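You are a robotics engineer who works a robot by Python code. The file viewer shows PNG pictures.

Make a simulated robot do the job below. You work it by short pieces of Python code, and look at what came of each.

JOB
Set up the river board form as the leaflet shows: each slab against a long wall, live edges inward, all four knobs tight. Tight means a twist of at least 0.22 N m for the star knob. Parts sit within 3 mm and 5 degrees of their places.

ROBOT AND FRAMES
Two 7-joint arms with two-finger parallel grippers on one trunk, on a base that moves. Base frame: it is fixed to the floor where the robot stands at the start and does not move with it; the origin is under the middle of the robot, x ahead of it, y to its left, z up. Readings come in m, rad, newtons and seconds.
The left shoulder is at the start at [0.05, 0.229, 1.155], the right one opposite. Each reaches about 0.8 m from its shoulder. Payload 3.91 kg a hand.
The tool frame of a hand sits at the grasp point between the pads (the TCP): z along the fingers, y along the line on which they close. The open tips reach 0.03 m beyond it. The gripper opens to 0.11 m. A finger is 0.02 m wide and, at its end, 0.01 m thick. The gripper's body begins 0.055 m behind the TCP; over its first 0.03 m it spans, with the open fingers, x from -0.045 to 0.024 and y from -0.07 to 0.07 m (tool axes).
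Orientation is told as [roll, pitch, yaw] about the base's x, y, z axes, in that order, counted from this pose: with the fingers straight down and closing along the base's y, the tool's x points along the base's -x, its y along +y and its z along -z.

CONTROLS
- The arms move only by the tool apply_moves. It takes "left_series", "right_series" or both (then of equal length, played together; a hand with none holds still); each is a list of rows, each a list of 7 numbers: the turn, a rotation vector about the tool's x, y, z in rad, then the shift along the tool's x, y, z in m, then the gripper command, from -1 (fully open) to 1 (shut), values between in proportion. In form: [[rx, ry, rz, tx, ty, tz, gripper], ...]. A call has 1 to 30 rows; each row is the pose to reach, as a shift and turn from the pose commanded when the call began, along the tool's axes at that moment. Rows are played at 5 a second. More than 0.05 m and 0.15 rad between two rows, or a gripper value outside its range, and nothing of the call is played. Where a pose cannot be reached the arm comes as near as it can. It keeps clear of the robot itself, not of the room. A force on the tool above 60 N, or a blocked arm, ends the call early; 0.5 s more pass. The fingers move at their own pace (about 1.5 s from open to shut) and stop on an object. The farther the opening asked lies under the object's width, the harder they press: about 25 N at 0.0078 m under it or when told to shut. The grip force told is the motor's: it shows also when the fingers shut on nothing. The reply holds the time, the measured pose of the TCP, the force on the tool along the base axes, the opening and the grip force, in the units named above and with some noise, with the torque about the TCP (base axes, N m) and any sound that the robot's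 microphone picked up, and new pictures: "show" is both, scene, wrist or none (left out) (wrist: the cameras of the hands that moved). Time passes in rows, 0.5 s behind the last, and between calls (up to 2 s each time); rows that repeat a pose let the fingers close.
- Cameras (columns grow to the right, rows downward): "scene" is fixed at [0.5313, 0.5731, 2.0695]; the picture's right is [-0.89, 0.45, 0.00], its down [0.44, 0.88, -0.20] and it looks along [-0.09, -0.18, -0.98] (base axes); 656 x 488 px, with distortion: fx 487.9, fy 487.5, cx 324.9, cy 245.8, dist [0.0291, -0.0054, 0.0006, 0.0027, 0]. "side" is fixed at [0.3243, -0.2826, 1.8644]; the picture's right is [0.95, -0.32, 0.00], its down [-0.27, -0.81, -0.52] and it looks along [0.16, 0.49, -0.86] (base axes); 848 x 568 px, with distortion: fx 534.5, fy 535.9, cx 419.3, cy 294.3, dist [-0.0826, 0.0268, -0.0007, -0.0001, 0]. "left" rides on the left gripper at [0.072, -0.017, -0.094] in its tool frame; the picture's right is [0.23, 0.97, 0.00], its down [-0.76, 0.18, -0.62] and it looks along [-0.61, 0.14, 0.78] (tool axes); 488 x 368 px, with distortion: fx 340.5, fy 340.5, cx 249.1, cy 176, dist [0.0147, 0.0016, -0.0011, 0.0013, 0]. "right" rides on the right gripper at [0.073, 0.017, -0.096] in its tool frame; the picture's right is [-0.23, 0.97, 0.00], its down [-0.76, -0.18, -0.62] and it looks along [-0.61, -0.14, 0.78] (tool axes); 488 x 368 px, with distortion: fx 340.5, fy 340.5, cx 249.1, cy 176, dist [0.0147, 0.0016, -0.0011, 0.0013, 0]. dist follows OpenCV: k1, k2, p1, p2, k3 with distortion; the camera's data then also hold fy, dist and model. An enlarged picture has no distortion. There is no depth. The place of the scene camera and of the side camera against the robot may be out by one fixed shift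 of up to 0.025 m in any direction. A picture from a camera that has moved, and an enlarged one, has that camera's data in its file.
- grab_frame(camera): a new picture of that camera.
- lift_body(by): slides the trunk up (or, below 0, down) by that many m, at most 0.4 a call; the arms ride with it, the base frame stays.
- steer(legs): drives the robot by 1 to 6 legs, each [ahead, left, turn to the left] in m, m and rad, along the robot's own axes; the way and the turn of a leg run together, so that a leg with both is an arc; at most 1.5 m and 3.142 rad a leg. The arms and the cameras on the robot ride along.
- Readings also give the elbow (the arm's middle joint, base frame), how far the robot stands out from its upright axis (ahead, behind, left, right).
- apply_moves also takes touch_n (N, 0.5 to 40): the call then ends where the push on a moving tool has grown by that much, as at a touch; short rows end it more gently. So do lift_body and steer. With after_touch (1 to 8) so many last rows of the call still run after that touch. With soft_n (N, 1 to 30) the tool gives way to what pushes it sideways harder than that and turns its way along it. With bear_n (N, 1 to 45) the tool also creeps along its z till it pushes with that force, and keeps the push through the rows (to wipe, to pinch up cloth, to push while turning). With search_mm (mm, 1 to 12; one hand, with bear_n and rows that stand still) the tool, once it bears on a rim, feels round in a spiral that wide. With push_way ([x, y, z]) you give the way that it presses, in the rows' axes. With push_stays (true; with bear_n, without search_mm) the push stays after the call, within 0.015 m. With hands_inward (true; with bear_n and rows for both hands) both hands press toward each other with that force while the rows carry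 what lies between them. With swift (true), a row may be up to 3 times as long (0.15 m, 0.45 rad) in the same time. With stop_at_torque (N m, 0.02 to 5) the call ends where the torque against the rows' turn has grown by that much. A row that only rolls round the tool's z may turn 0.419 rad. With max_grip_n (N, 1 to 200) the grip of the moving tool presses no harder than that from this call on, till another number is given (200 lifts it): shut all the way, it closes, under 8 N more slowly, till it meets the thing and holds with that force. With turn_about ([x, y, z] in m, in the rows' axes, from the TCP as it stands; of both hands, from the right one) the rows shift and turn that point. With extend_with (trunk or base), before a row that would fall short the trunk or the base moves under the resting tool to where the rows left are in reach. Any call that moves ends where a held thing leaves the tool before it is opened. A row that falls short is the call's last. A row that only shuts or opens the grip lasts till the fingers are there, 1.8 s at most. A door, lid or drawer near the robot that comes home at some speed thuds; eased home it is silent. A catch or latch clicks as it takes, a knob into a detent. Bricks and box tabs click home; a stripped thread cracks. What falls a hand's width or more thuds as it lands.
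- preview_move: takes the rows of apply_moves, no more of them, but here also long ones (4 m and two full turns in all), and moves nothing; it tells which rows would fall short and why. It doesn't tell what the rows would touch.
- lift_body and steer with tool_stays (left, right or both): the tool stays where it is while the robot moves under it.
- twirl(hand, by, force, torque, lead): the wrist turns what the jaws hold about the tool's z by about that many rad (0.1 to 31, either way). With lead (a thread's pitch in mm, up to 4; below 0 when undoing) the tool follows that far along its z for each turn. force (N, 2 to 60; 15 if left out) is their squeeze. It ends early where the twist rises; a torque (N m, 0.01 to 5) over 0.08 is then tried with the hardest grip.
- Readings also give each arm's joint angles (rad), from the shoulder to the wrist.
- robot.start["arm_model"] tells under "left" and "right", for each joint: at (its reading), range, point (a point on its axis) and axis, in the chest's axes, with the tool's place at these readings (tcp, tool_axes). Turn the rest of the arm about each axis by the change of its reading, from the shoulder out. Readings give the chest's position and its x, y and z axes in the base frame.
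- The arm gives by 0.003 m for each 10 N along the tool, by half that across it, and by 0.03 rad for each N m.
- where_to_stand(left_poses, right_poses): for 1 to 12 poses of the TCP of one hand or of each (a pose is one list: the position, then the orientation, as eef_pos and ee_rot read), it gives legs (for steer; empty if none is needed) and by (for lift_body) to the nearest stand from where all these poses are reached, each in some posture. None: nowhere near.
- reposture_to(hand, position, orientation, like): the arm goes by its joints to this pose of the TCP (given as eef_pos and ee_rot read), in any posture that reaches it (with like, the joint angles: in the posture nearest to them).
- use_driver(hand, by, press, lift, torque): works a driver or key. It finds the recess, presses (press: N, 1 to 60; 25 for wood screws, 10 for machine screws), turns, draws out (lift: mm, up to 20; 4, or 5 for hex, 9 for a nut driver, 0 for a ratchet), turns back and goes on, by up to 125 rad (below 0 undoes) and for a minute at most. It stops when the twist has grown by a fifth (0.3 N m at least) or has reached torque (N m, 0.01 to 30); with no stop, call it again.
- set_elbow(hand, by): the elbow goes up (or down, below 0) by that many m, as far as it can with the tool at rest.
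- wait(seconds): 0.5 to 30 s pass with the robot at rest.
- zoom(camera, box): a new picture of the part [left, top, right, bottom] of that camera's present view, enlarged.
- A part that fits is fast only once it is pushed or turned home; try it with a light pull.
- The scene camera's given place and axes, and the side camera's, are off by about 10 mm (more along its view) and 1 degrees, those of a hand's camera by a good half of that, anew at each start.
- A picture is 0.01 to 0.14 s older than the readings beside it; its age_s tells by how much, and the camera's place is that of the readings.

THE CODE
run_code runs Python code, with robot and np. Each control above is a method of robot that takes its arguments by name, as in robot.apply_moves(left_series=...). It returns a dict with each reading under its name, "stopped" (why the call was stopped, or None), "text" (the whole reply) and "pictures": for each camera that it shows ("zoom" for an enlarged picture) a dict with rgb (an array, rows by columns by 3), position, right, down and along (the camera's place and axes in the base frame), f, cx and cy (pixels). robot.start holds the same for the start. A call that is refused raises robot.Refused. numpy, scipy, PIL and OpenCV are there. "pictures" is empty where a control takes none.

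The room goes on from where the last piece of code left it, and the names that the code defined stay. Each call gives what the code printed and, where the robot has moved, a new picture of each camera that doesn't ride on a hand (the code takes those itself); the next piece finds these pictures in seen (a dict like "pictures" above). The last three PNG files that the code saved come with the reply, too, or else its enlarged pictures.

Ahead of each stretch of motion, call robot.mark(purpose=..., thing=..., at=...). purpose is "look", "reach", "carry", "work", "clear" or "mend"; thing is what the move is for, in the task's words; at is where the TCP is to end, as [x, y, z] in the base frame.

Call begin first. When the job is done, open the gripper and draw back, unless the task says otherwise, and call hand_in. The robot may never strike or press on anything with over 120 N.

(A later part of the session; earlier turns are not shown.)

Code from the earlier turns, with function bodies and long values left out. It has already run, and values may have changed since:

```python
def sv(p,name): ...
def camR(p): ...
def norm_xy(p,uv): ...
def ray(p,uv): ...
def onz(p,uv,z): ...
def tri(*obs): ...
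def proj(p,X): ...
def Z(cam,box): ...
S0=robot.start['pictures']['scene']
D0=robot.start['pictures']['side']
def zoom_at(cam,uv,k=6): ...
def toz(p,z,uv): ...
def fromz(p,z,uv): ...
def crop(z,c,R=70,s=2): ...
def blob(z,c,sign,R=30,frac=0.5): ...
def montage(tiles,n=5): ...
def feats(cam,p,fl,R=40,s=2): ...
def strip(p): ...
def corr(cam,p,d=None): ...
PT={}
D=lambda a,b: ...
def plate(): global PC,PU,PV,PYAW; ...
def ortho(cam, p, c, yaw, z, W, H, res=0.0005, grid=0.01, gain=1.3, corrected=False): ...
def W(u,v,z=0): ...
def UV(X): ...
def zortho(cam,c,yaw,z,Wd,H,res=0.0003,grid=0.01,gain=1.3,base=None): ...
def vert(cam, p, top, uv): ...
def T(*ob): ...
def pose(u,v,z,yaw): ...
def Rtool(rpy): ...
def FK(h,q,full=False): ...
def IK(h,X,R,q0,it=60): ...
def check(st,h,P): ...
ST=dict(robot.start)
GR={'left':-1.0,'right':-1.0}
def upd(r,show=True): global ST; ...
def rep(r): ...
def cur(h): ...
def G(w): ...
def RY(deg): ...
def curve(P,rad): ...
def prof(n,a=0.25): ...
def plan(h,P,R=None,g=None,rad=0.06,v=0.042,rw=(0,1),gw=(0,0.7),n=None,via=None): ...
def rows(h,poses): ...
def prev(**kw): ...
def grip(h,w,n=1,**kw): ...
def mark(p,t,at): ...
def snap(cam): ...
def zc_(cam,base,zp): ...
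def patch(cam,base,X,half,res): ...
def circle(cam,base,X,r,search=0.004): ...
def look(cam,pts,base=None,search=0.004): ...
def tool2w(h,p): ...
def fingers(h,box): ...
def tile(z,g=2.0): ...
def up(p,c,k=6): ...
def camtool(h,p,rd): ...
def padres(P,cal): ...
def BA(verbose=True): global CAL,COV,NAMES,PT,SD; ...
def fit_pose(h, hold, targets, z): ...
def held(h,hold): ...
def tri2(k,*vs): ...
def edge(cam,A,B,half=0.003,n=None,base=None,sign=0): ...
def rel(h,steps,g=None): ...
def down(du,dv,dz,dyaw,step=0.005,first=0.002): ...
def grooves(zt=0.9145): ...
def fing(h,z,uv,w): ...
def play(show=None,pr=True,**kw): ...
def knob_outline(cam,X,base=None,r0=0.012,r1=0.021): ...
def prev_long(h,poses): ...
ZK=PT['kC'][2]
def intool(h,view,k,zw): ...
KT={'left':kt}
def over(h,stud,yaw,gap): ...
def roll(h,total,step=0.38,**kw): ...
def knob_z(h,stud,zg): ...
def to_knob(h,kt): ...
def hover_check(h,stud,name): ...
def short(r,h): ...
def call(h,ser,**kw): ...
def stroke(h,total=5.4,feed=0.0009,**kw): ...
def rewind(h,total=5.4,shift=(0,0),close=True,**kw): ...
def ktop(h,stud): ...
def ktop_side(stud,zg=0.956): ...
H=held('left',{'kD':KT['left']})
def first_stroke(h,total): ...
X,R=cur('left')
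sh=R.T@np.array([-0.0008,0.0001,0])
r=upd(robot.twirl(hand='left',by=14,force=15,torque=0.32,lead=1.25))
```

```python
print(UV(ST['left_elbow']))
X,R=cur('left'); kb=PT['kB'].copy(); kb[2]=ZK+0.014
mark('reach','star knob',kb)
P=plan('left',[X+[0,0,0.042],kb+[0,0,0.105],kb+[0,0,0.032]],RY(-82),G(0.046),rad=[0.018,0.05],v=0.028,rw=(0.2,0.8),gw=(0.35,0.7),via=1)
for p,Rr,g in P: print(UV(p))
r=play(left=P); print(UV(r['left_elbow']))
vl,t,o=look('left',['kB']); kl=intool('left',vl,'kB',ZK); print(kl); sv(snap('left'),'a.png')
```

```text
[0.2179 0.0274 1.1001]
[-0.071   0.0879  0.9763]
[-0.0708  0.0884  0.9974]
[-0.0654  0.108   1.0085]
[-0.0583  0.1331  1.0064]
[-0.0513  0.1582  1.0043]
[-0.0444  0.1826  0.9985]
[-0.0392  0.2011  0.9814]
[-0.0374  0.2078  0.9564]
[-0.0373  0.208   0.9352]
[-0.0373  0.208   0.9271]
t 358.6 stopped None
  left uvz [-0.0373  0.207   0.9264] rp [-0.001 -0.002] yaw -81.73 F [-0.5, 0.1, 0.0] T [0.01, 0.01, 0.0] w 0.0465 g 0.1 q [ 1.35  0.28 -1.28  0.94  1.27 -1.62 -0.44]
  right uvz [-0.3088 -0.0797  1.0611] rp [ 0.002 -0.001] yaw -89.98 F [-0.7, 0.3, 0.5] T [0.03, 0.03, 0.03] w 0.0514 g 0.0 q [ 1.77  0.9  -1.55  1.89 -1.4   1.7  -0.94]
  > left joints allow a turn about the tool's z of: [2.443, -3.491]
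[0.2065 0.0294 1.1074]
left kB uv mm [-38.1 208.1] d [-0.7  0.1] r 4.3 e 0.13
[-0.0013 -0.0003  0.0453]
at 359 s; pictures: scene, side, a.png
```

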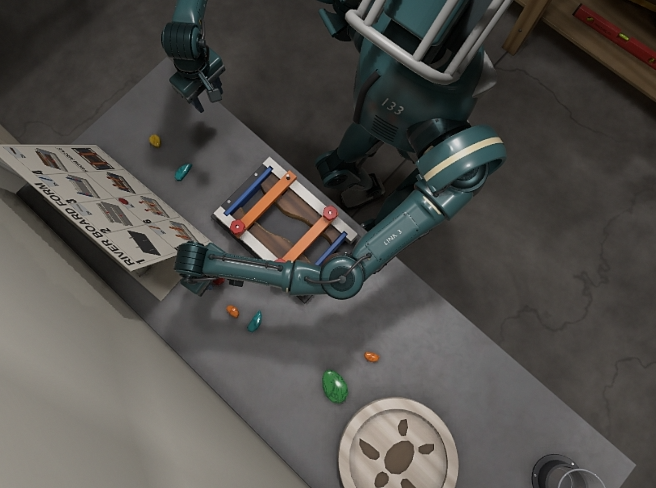

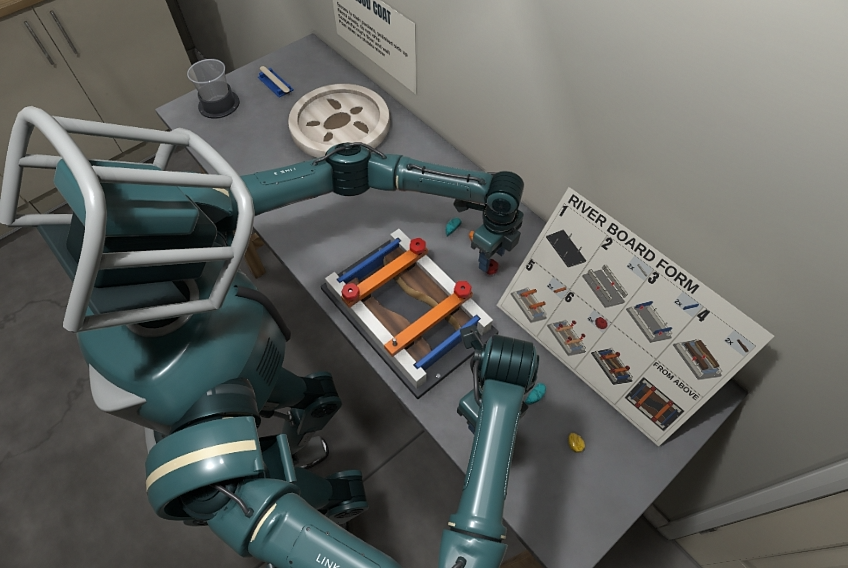

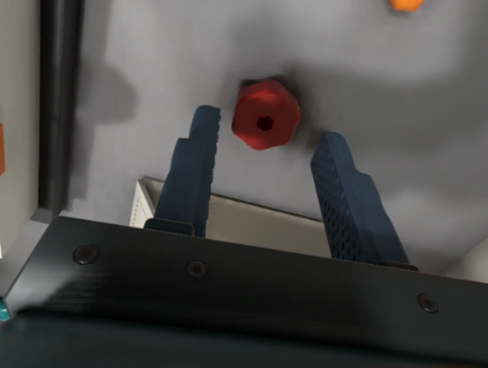

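```python
r=play(left=to_knob('left',kl)); r=grip('left',None)
vl,t,o=look('left',['kB']); KT['left']=intool('left',vl,'kB',ZK); print(KT['left'])
assert 0.03<r['left_gripper_width']<0.037 and np.abs(KT['left'][:2]).max()<0.003
X,R=cur('left'); Xt,Rt=over('left','s_nr',36,0.006)
mark('carry','star knob',Xt-[0,0,0.02])
P=plan('left',[X+[0,0,0.125],Xt+[0,0,0.028],Xt],Rt,rad=[0.045,0.022],v=0.038,rw=(0.2,0.9),via=1)
for p,Rr,g in P[:9]: print(UV(p),np.degrees(np.arctan2(-Rr[1,0],-Rr[0,0])-PYAW))
r=play(left=P); print(UV(r['left_elbow']))
hover_check('left','s_nr','kB')
print(robot.preview_move(left_series=[[0,0,0.36*i,0,0,0.02,1.0] for i in range(1,16)])['text'])
```

```text
t 360.0 stopped None
  left uvz [-0.0389  0.2073  0.8956] rp [-0.001 -0.002] yaw -81.79 F [0.2, -0.5, -0.3] T [-0.02, -0.04, -0.01] w 0.0465 g 0.0 q [ 1.3   0.27 -1.29  0.92  1.24 -1.57 -0.45]
  right uvz [-0.3088 -0.0797  1.0615] rp [ 0.004 -0.001] yaw -89.98 F [0.2, 0.6, -0.2] T [0.0, -0.03, -0.02] w 0.0514 g 0.0 q [ 1.77  0.9  -1.55  1.89 -1.4   1.7  -0.94]
  > left joints allow a turn about the tool's z of: [2.443, -3.491]
t 360.8 stopped None
  left uvz [-0.0387  0.2073  0.8954] rp [-0.001 -0.002] yaw -81.79 F [0.7, -0.5, 0.3] T [0.02, 0.0, 0.02] w 0.0341 g 24.7 q [ 1.3   0.27 -1.29  0.92  1.24 -1.57 -0.45]
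  right uvz [-0.3088 -0.0798  1.0615] rp [ 0.004 -0.001] yaw -89.98 F [-0.4, -0.3, -0.5] T [0.03, 0.03, 0.0] w 0.0514 g 0.1 q [ 1.77  0.9  -1.55  1.89 -1.4   1.7  -0.94]
  > left joints allow a turn about the tool's z of: [2.443, -3.491]
left kB uv mm [-37.6 206.7] d [-0.3 -1.3] r 4.3 e 0.15
[-0.0004  0.      0.0143]
[-0.0387  0.2073  0.8978] -81.78574616154376
[-0.0387  0.2073  0.9049] -81.78574616154376
[-0.0387  0.2073  0.9162] -81.78574616154376
[-0.0387  0.2073  0.9311] -81.78574616154376
[-0.0387  0.2073  0.9488] -81.78574616154376
[-0.0387  0.2073  0.9681] -80.13273902426768
[-0.0388  0.2063  0.988 ] -75.48346615812581
[-0.0396  0.1987  1.0062] -68.70913054675779
[-0.0413  0.1826  1.0173] -61.07913839898124
t 366.3 stopped None
  left uvz [-0.0681 -0.0876  0.9923] rp [-0.001 -0.003] yaw 35.61 F [-0.1, 0.8, 0.2] T [0.01, 0.0, 0.02] w 0.0341 g 25.3 q [ 1.5   0.29 -1.44  1.99  1.55 -1.7   2.68]
  right uvz [-0.3088 -0.0797  1.0615] rp [ 0.004 -0.001] yaw -89.98 F [-0.5, 0.2, 0.1] T [0.02, -0.01, 0.01] w 0.0514 g 0.1 q [ 1.78  0.9  -1.55  1.89 -1.39  1.71 -0.94]
  > left joints allow a turn about the tool's z of: [5.585, -0.349]
[0.2039 0.033  1.1426]
by readings [0.0021 0.0001 0.0289]
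left kB uv mm [-67.6 -90.5] d [ 0.3 -3.2] r 4.3 e 0.14
by hand picture [ 0.0024 -0.0031  0.0289] in tool [-0.0005 -0.      0.0143]
side kB uv mm [-67.2 -88.1] d [ 0.6 -0.8] r 3.6 e 0.16
by side [ 0.0028 -0.0007  0.0289]
every row is in reach
at 366 s; pictures: scene, side, b.png, a.png
```

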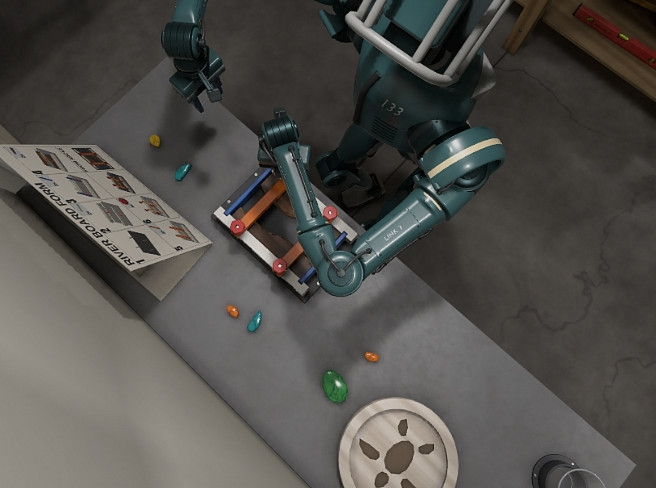

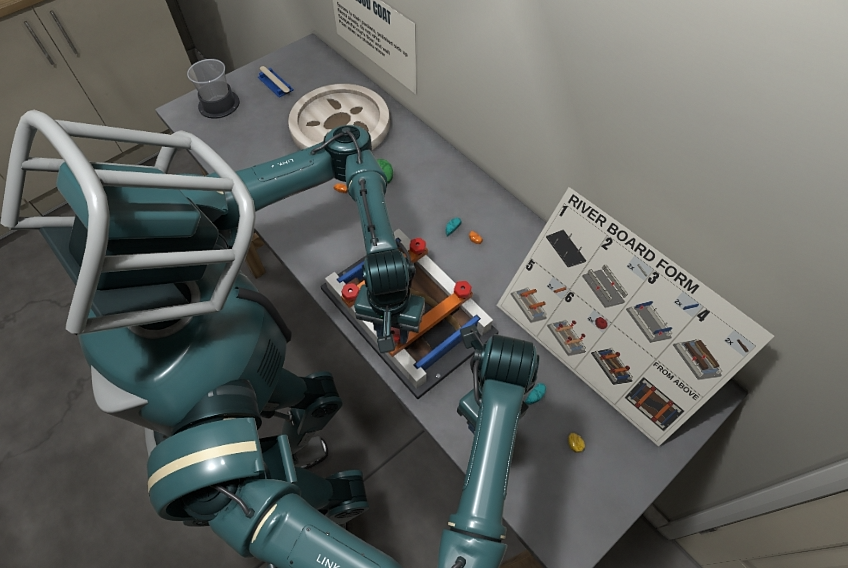

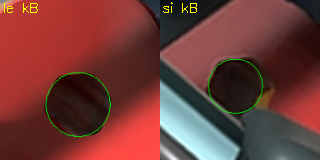

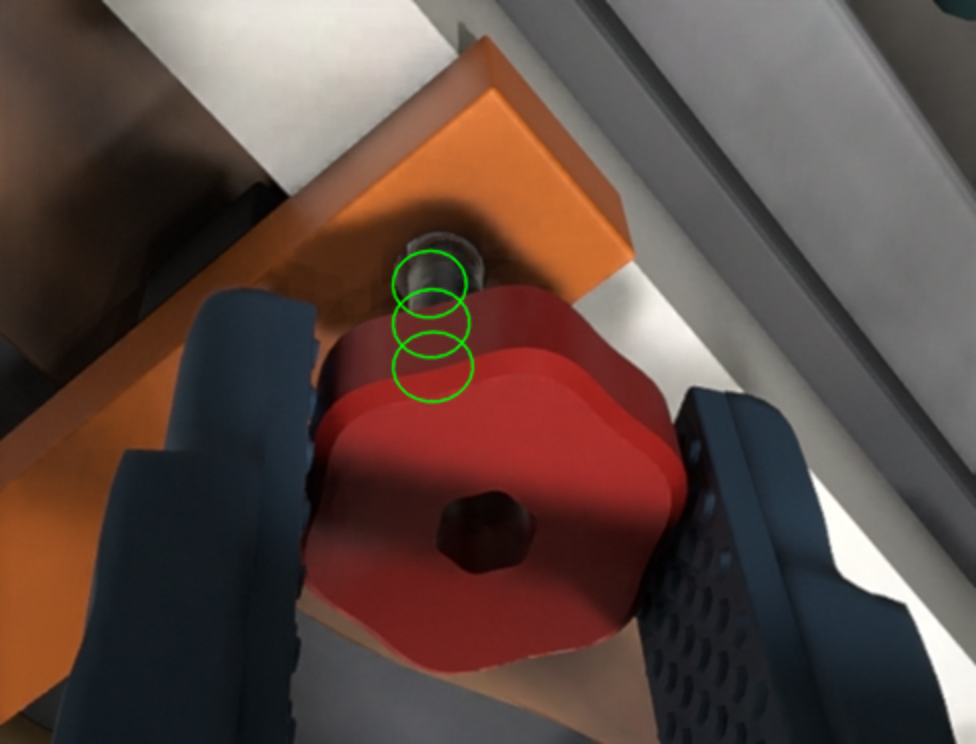

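```python
r=play(left=rel('left',down(-0.0023,0.0005,-0.024,0,step=0.0022,first=0.001)),touch_n=4)
H=held('left',{'kB':KT['left']}); print(UV(H['kB']),'bottom above stud top',H['kB'][2]-0.022-PT['s_nr'][2])
sv(Z('left',[170,50,370,200]),'a.png')
```

```text
t 369.2 stopped stopped in row 12 (left hand): the force on the tool changed by as much as was asked; the commanded pose now lies on the row's line, as far along as the tool got
  left uvz [-0.07   -0.0883  0.9729] rp [-0.001 -0.001] yaw 35.61 F [0.4, -0.7, 0.4] T [-0.04, 0.03, 0.02] w 0.0341 g 24.9 q [ 1.48  0.29 -1.49  1.98  1.51 -1.66  2.67]
  right uvz [-0.3088 -0.0799  1.0614] rp [ 0.002 -0.001] yaw -89.98 F [-0.2, -0.7, 0.0] T [0.01, 0.01, 0.04] w 0.0514 g 0.0 q [ 1.78  0.9  -1.55  1.89 -1.39  1.71 -0.94]
  > left joints allow a turn about the tool's z of: [5.585, -0.349]
  > stopped in row 12 (left hand): the force on the tool changed by as much as was asked; the commanded pose now lies on the row's line, as far along as the tool got
[-0.0698 -0.088   0.9586] bottom above stud top -0.012511999756854575
at 369 s; pictures: scene, side, a.png
```

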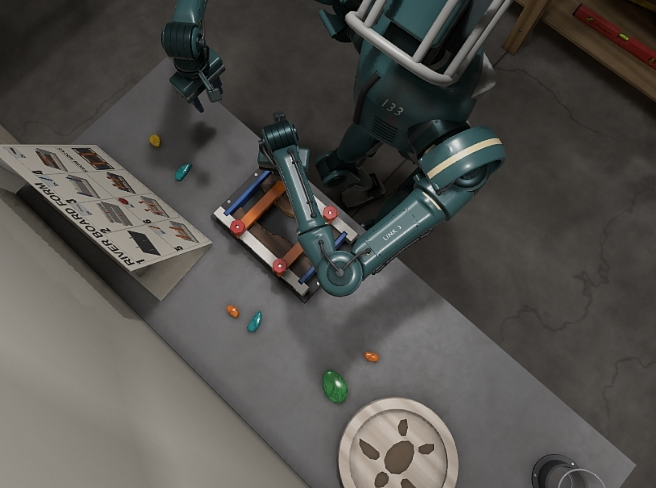

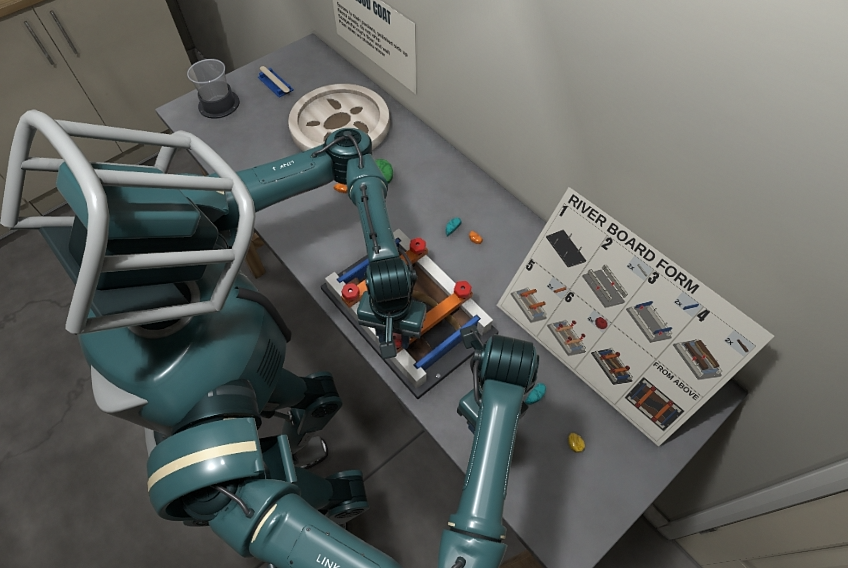

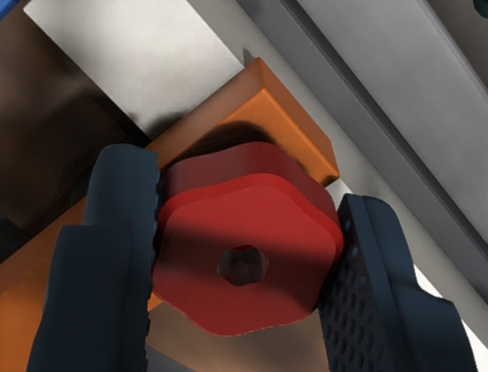

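```python
mark('work','star knob',cur('left')[0]-[0,0,0.005])
r=first_stroke('left',5.4)
if not r['stopped']:
    r=rewind('left',shift=tuple(map(float,KT['left'][:2])),max_grip_n=12); r=stroke('left',feed=0.0007,stop_at_torque=0.12)
for i in range(2):
    if r['stopped']: break
    r=rewind('left'); r=stroke('left',feed=0.0007,stop_at_torque=0.12)
ktop_side('s_nr',0.954)
sv(Z('left',[170,50,370,200]),'a.png')
```

```text
t 372.8 None uvz [-0.0699 -0.0872  0.9715] F [-2.8, -1.5, 5.2] T [0.04, -0.01, 0.02] w 0.0341 g 25.1 q [ 1.5   0.29 -1.51  1.97  1.53 -1.64 -2.73] []
  t 377.9 None uvz [-0.0692 -0.0855  0.9694] F [-0.3, 0.0, -0.7] T [0.02, 0.03, -0.01] w 0.0337 g 12.2 q [ 1.41  0.28 -1.43  1.98  1.47 -1.73  2.67] []
  t 381.2 None uvz [-0.0703 -0.0868  0.9685] F [-3.4, -1.3, 0.1] T [0.01, -0.06, 0.03] w 0.0337 g 11.5 q [ 1.52  0.3  -1.53  1.98  1.53 -1.61 -2.73] []
  t 385.9 None uvz [-0.0696 -0.0867  0.9684] F [-2.6, 0.8, -0.3] T [-0.02, 0.03, -0.04] w 0.0337 g 12.1 q [ 1.41  0.28 -1.43  1.97  1.47 -1.72  2.66] []
  t 389.1 None uvz [-0.0699 -0.0888  0.9678] F [-3.1, -1.1, 0.2] T [0.02, -0.01, 0.02] w 0.0335 g 11.5 q [ 1.5   0.29 -1.53  1.98  1.52 -1.62 -2.72] []
  t 394.0 None uvz [-0.071  -0.0867  0.9684] F [-0.5, 0.2, 0.1] T [-0.02, -0.02, 0.01] w 0.0342 g 11.5 q [ 1.41  0.28 -1.43  1.98  1.47 -1.72  2.67] []
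  t 397.5 None uvz [-0.071  -0.0877  0.9676] F [-3.1, -1.3, -0.7] T [0.02, -0.04, 0.05] w 0.0342 g 12.1 q [ 1.5   0.29 -1.53  1.98  1.52 -1.62 -2.73] []
side k uv mm [-70.  -87.5] d [-0.  -0.1] r 4.4 e 0.16
  side: knob top 0.9539 off line 0.0000
at 397 s; pictures: scene, side, b.png, a.png
```

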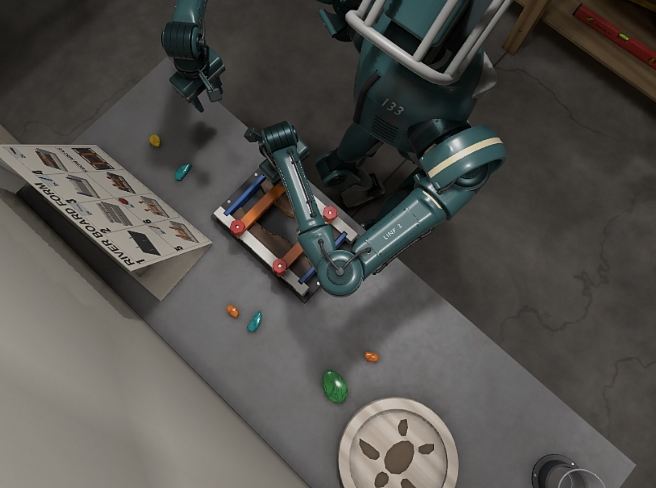

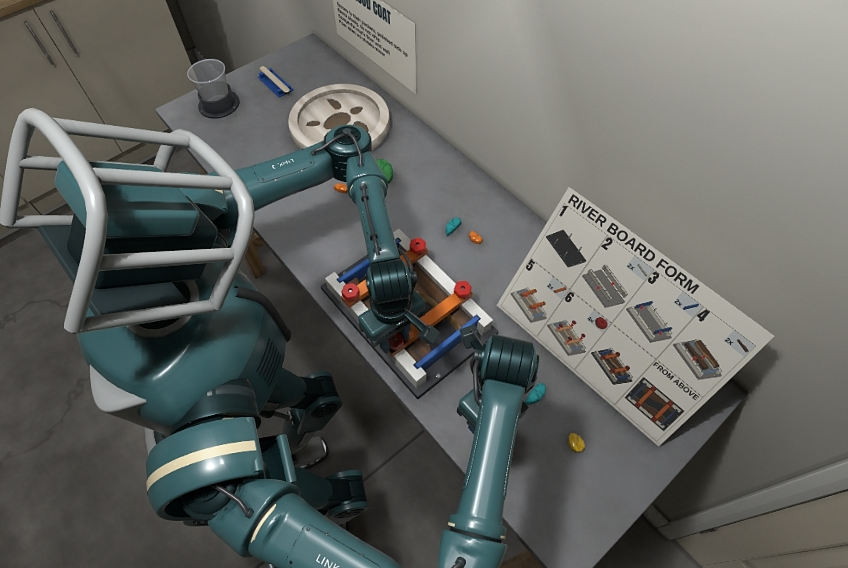

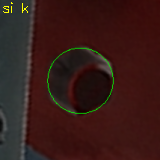

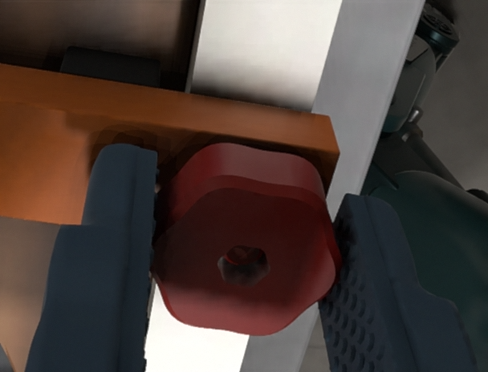

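```python
X,R=cur('left'); sh=R.T@np.array([-0.0005,-0.0001,0])
r=rewind('left',total=4.5,shift=(float(sh[0]),float(sh[1])),close=False,max_grip_n=200)
r=upd(robot.twirl(hand='left',by=14,force=15,torque=0.32,lead=1.25)); GR['left']=G(r['left_gripper_width'])
sv(Z('left',[170,50,370,200]),'a.png')
```

```text
t 400.7 None uvz [-0.0713 -0.0872  0.9676] F [-0.1, -0.5, 0.5] T [0.02, -0.02, -0.02] w 0.0464 g 0.0 q [ 1.42  0.28 -1.45  1.98  1.47 -1.7   1.78] []
t 416.3 stopped the twist at the wrist rose to the torque asked for
  left uvz [-0.0693 -0.0869  0.9666] rp [0.001 0.001] yaw 169.64 F [0.2, -1.0, 0.7] T [0.0, -0.01, -0.01] w 0.0515 g 0.1 q [ 1.44  0.29 -1.47  1.98  1.48 -1.68 -1.27]
  right uvz [-0.3088 -0.0798  1.0615] rp [ 0.004 -0.001] yaw -89.98 F [0.7, 0.1, 0.6] T [-0.02, 0.01, 0.0] w 0.0514 g 0.0 q [ 1.78  0.9  -1.55  1.89 -1.39  1.7  -0.94]
  > fingers rolled: 3.578
  > strokes: 3
  > stopped: the twist at the wrist rose to the torque asked for
at 416 s; pictures: scene, side, a.png
```

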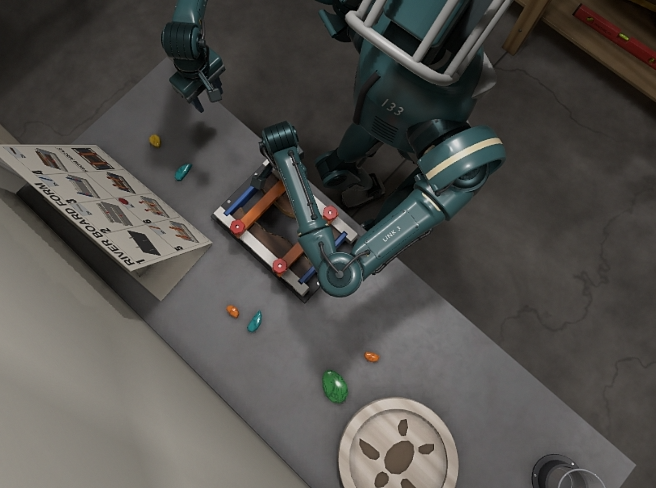

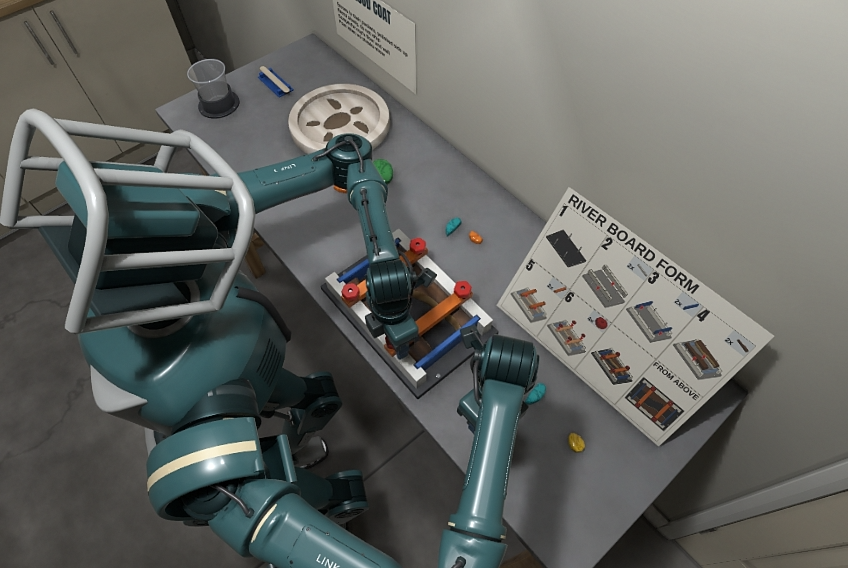

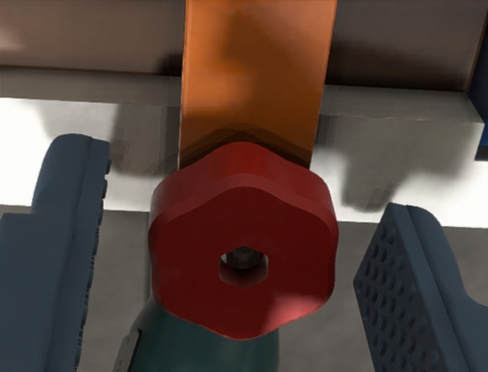

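```python
def knob_angle(h,stud):
    Xg=PT[stud].copy(); Xg[2]=0.9533; base=snap(h); v,t,o=look(h,{'k':Xg},base); im=patch(h,base,o['k'],0.028,0.0001); return im
im0=knob_angle('left','s_nr')
mark('work','star knob',cur('left')[0])
y0=ST['left_ee_rot'][2]
r=upd(robot.apply_moves(left_series=[[0,0,0,0,0,0,1.0]]+[[0,0,0.006*(i+1),0,0,0,1.0] for i in range(16)],stop_at_torque=0.27)); GR['left']=1.0
print('turned',(y0-r['left_ee_rot'][2]+np.pi)%(2*np.pi)-np.pi, r['left_ft_torque'])
im1=knob_angle('left','s_nr'); sv(np.hstack([np.clip(im0*1.5,0,255),np.clip(im1*1.5,0,255)]).astype(np.uint8),'a.png')
```

```text
left k uv mm [-71.9 -88.1] d [-2.  -0.6] r 4.3 e 0.13
t 418.2 stopped stopped in row 5 (left hand): the torque grew by the amount asked; the commanded pose is now the measured one
  left uvz [-0.0694 -0.087   0.9665] rp [-0.001  0.   ] yaw 169.52 F [0.0, 1.7, -0.4] T [-0.33, -0.01, -0.02] w 0.0329 g 25.0 q [ 1.44  0.29 -1.47  1.98  1.48 -1.68 -1.27]
  right uvz [-0.3088 -0.0797  1.0615] rp [ 0.004 -0.001] yaw -89.98 F [0.1, 0.4, -1.0] T [0.01, 0.04, 0.02] w 0.0514 g 0.0 q [ 1.78  0.9  -1.55  1.89 -1.39  1.7  -0.94]
  > left joints allow a turn about the tool's z of: [1.745, -4.363]
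  > stopped in row 5 (left hand): the torque grew by the amount asked; the commanded pose is now the measured one
turned 0.0019999999999997797 [-0.33, -0.01, -0.02]
left k uv mm [-71.7 -87. ] d [-1.7  0.4] r 4.3 e 0.14
at 418 s; pictures: scene, side, a.png
```

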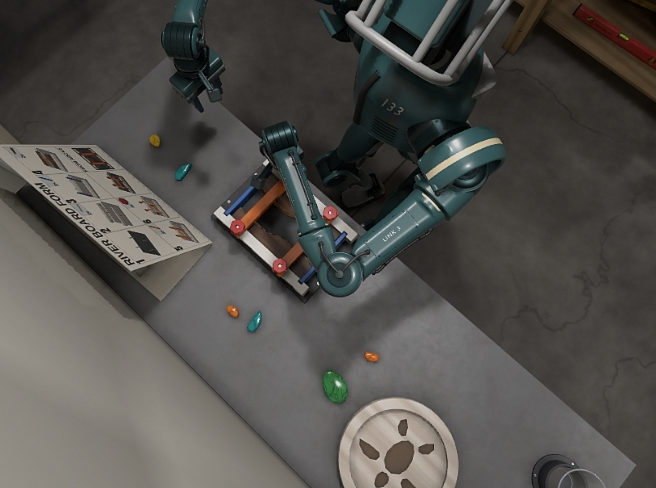

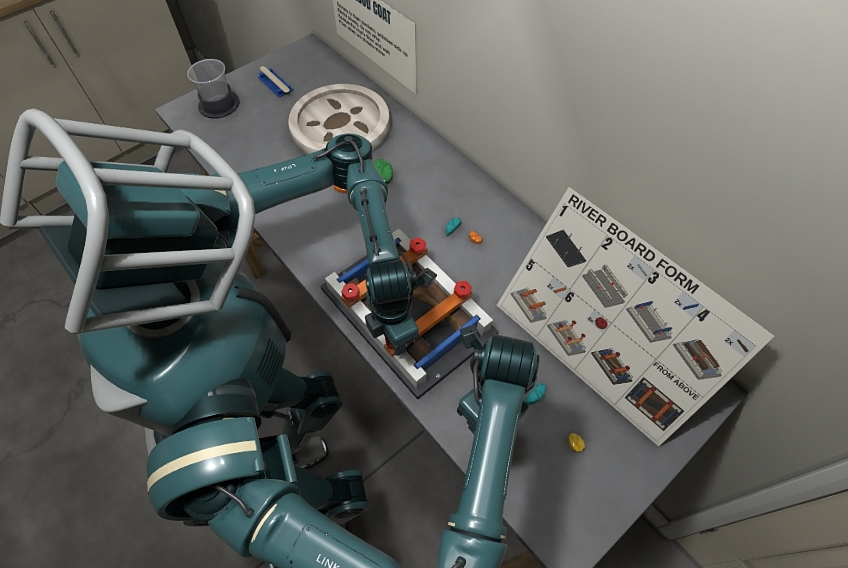

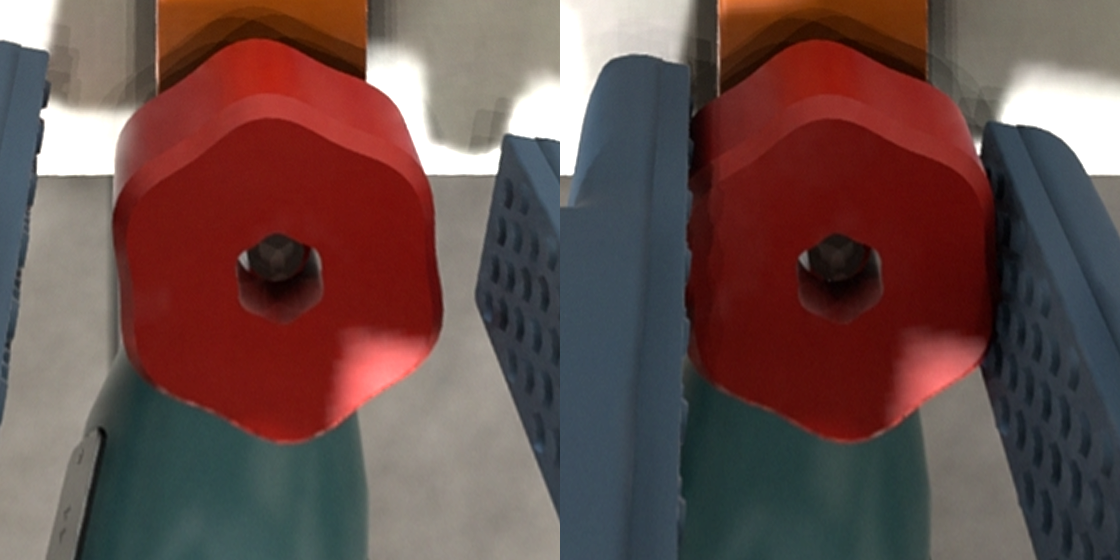

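```python
X,R=cur('left'); park=W(0.40,0.02,1.08)
mark('clear','star knob',park)
r=grip('left',0.052)
P=plan('left',[X+[0,0,0.08],W(0.2,0.03,1.07),park],RY(-120),G(0.09),rad=[0.03,0.12],v=0.04,rw=(0.25,1),gw=(0.35,1),via=1)
r=play(left=P)
sv(np.vstack([zortho(c,W(0,0),PYAW,0.9145,0.34,0.24,0.00035,0.01) for c in('scene','side')]),'a.png')
sv(zoom_at('side',(410,315),3),'b.png')
for k in('s_nl','s_nr','s_fl','s_fr'):
    Xg=PT[k].copy();Xg[2]=0.9533
    vs,t2,o=look('scene',{'k':Xg},search=0.002); vd,t3,o=look('side',{'k':Xg},search=0.002); tri2('k',vs,vd)
zt=0.9145
edge('scene',W(-0.045,-0.1,zt),W(0.045,-0.1,zt),0.002);edge('side',W(-0.045,0.1,zt),W(0.045,0.1,zt),0.002)
now=snap('scene')['rgb'].astype(int); d=np.abs(now-S0['rgb'].astype(int)).max(2); sv(np.hstack([now.astype(np.uint8),np.dstack([np.clip(d*3,0,255).astype(np.uint8)]*3)]),'c.png')
```

```text
t 418.7 stopped None
  left uvz [-0.0694 -0.0871  0.9665] rp [-0.001  0.   ] yaw 169.52 F [0.4, -0.5, 0.2] T [0.01, 0.01, 0.02] w 0.0526 g 0.1 q [ 1.44  0.29 -1.47  1.98  1.48 -1.68 -1.27]
  right uvz [-0.3088 -0.0798  1.0615] rp [ 0.004 -0.001] yaw -89.98 F [-0.6, 0.4, -0.4] T [-0.03, -0.03, 0.0] w 0.0514 g 0.0 q [ 1.78  0.9  -1.55  1.89 -1.39  1.7  -0.94]
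  > left joints allow a turn about the tool's z of: [1.745, -4.363]
t 422.8 stopped None
  left uvz [0.4001 0.0189 1.0811] rp [ 0.005 -0.004] yaw -120.12 F [-0.3, -0.2, -0.5] T [-0.02, 0.03, -0.03] w 0.0899 g 0.1 q [ 1.6   1.83 -1.22  2.07  1.75 -1.9  -1.45]
  right uvz [-0.3089 -0.0797  1.0615] rp [ 0.004 -0.001] yaw -89.98 F [-0.1, 0.3, 0.1] T [0.02, -0.02, 0.01] w 0.0514 g 0.1 q [ 1.78  0.9  -1.55  1.89 -1.39  1.71 -0.94]
  > left joints allow a turn about the tool's z of: [1.571, -4.363]
scene k uv mm [ 69.8 -87.6] d [-0.1 -0.2] r 4.2 e 0.15
side k uv mm [ 69.7 -87.4] d [-0.2 -0. ] r 4.3 e 0.14
k uvz mm [ 69.8 -87.5 953.3] [0.0001, 0.0001]
scene k uv mm [-69.9 -87.5] d [ 0. -0.] r 4.2 e 0.15
side k uv mm [-70.1 -87.5] d [-0.1 -0. ] r 4.3 e 0.16
k uvz mm [-70.  -87.5 953.2] [0.0, 0.0]
scene k uv mm [69.8 87.4] d [-0.2 -0. ] r 4.1 e 0.14
side k uv mm [69.8 87.4] d [-0.2 -0.1] r 4.3 e 0.15
k uvz mm [ 69.8  87.4 953.3] [0.0, 0.0]
scene k uv mm [-70.   87.4] d [-0. -0.] r 4.2 e 0.14
side k uv mm [-70.1  87.3] d [-0.1 -0.1] r 4.3 e 0.10
k uvz mm [-70.   87.4 953.1] [0.0, 0.0]
scene edge [ -45.  -100.7  914.5] [  45.  -100.7  914.5] scatter 0.01
side edge [-45.  100.7 914.5] [ 45.  100.7 914.5] scatter 0.01
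at 423 s; pictures: scene, side, a.png, b.png, c.png
```

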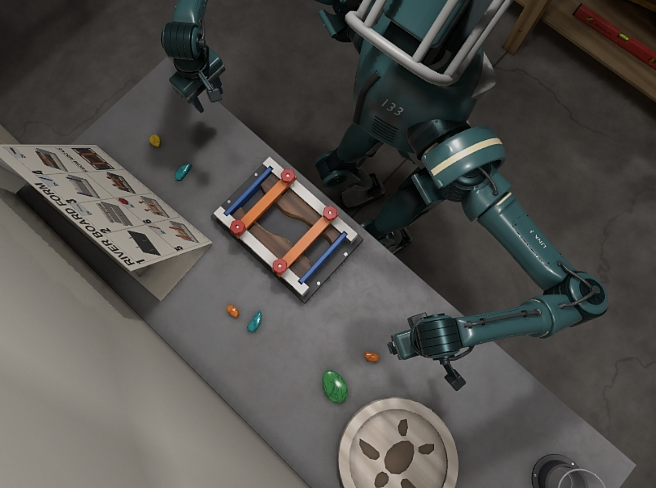

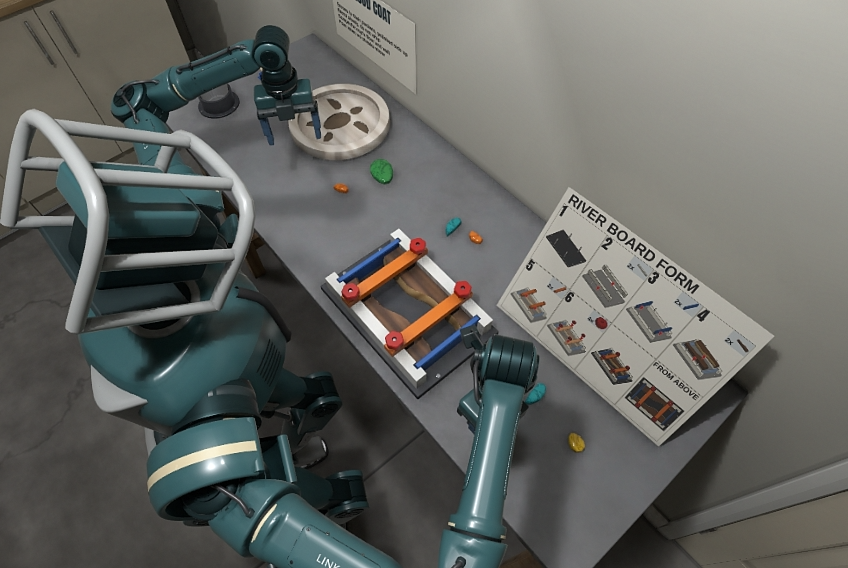

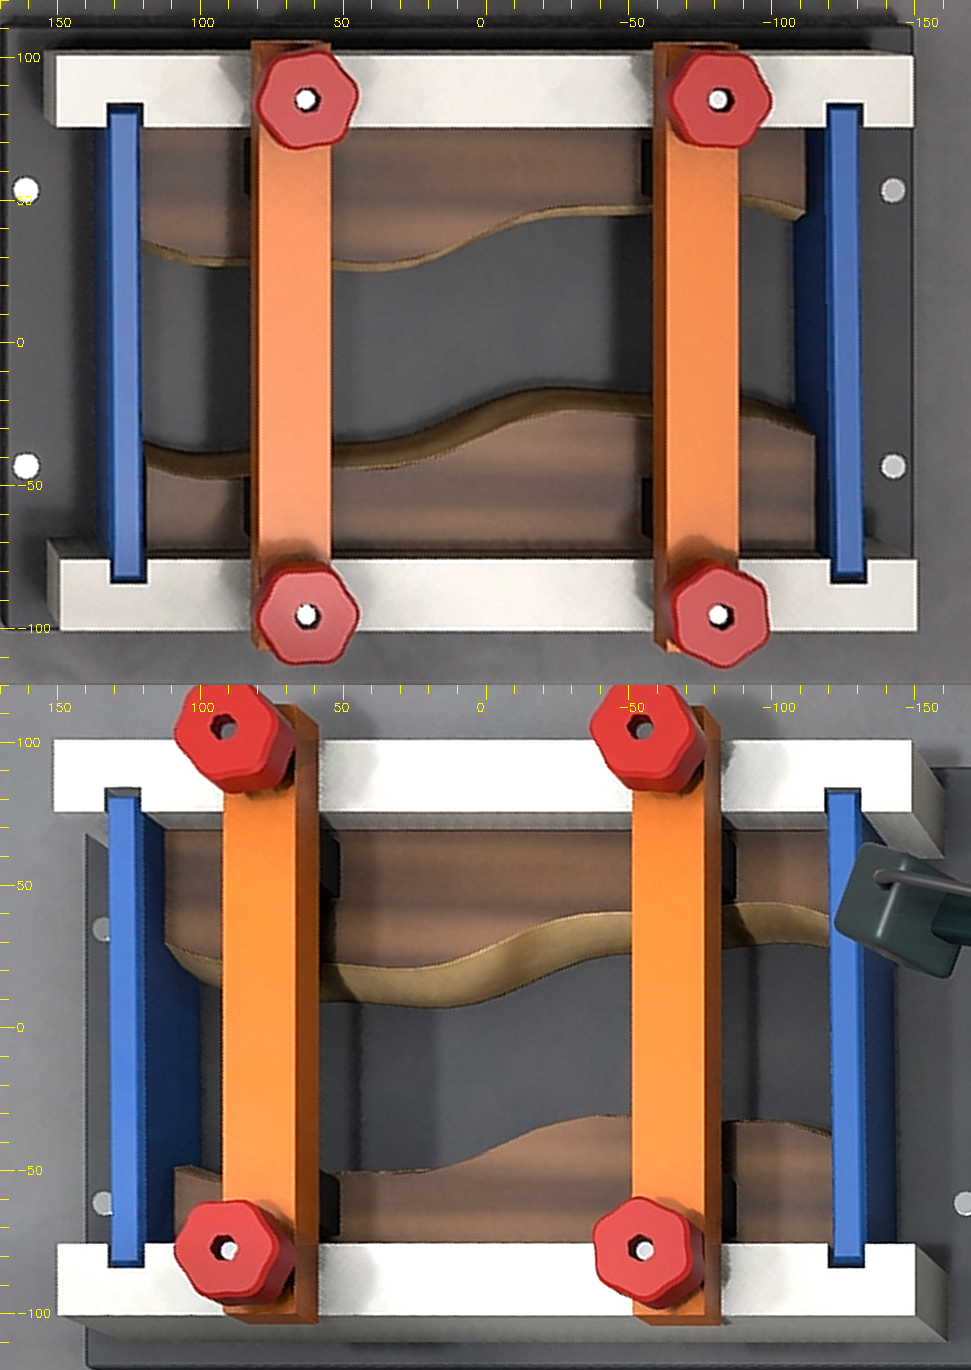

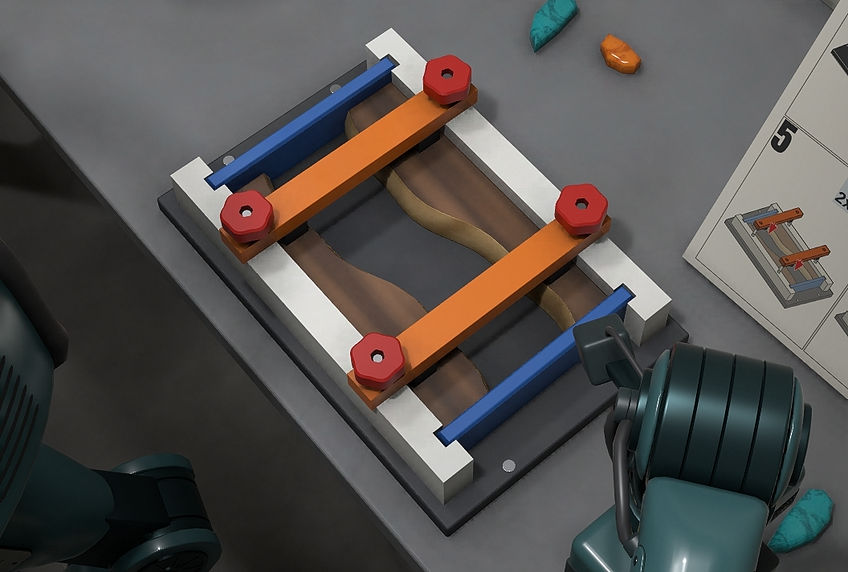

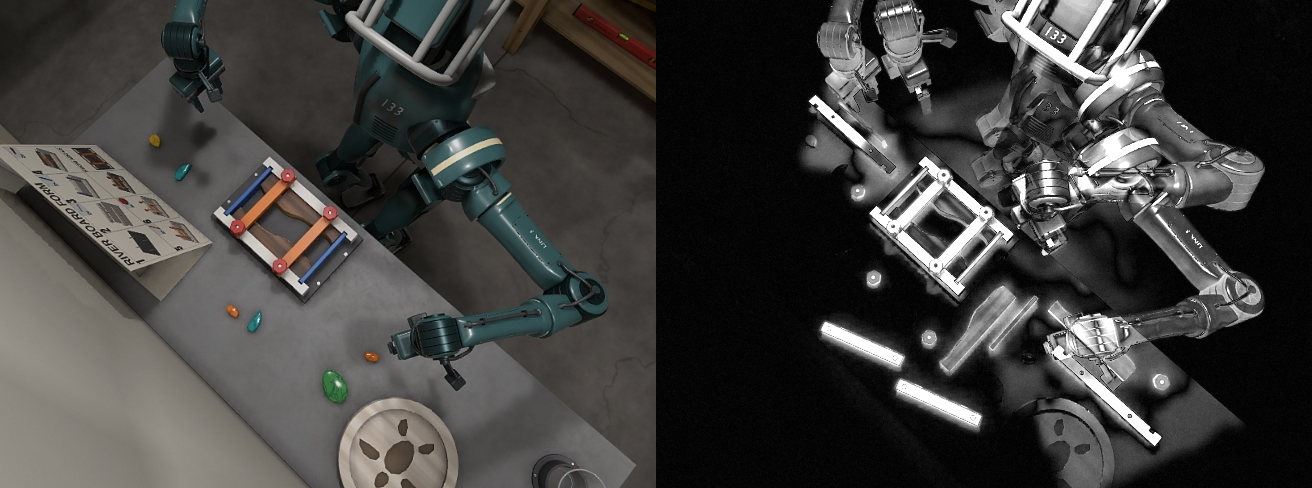

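Request:
hand_in()

```text
Handed in.
```

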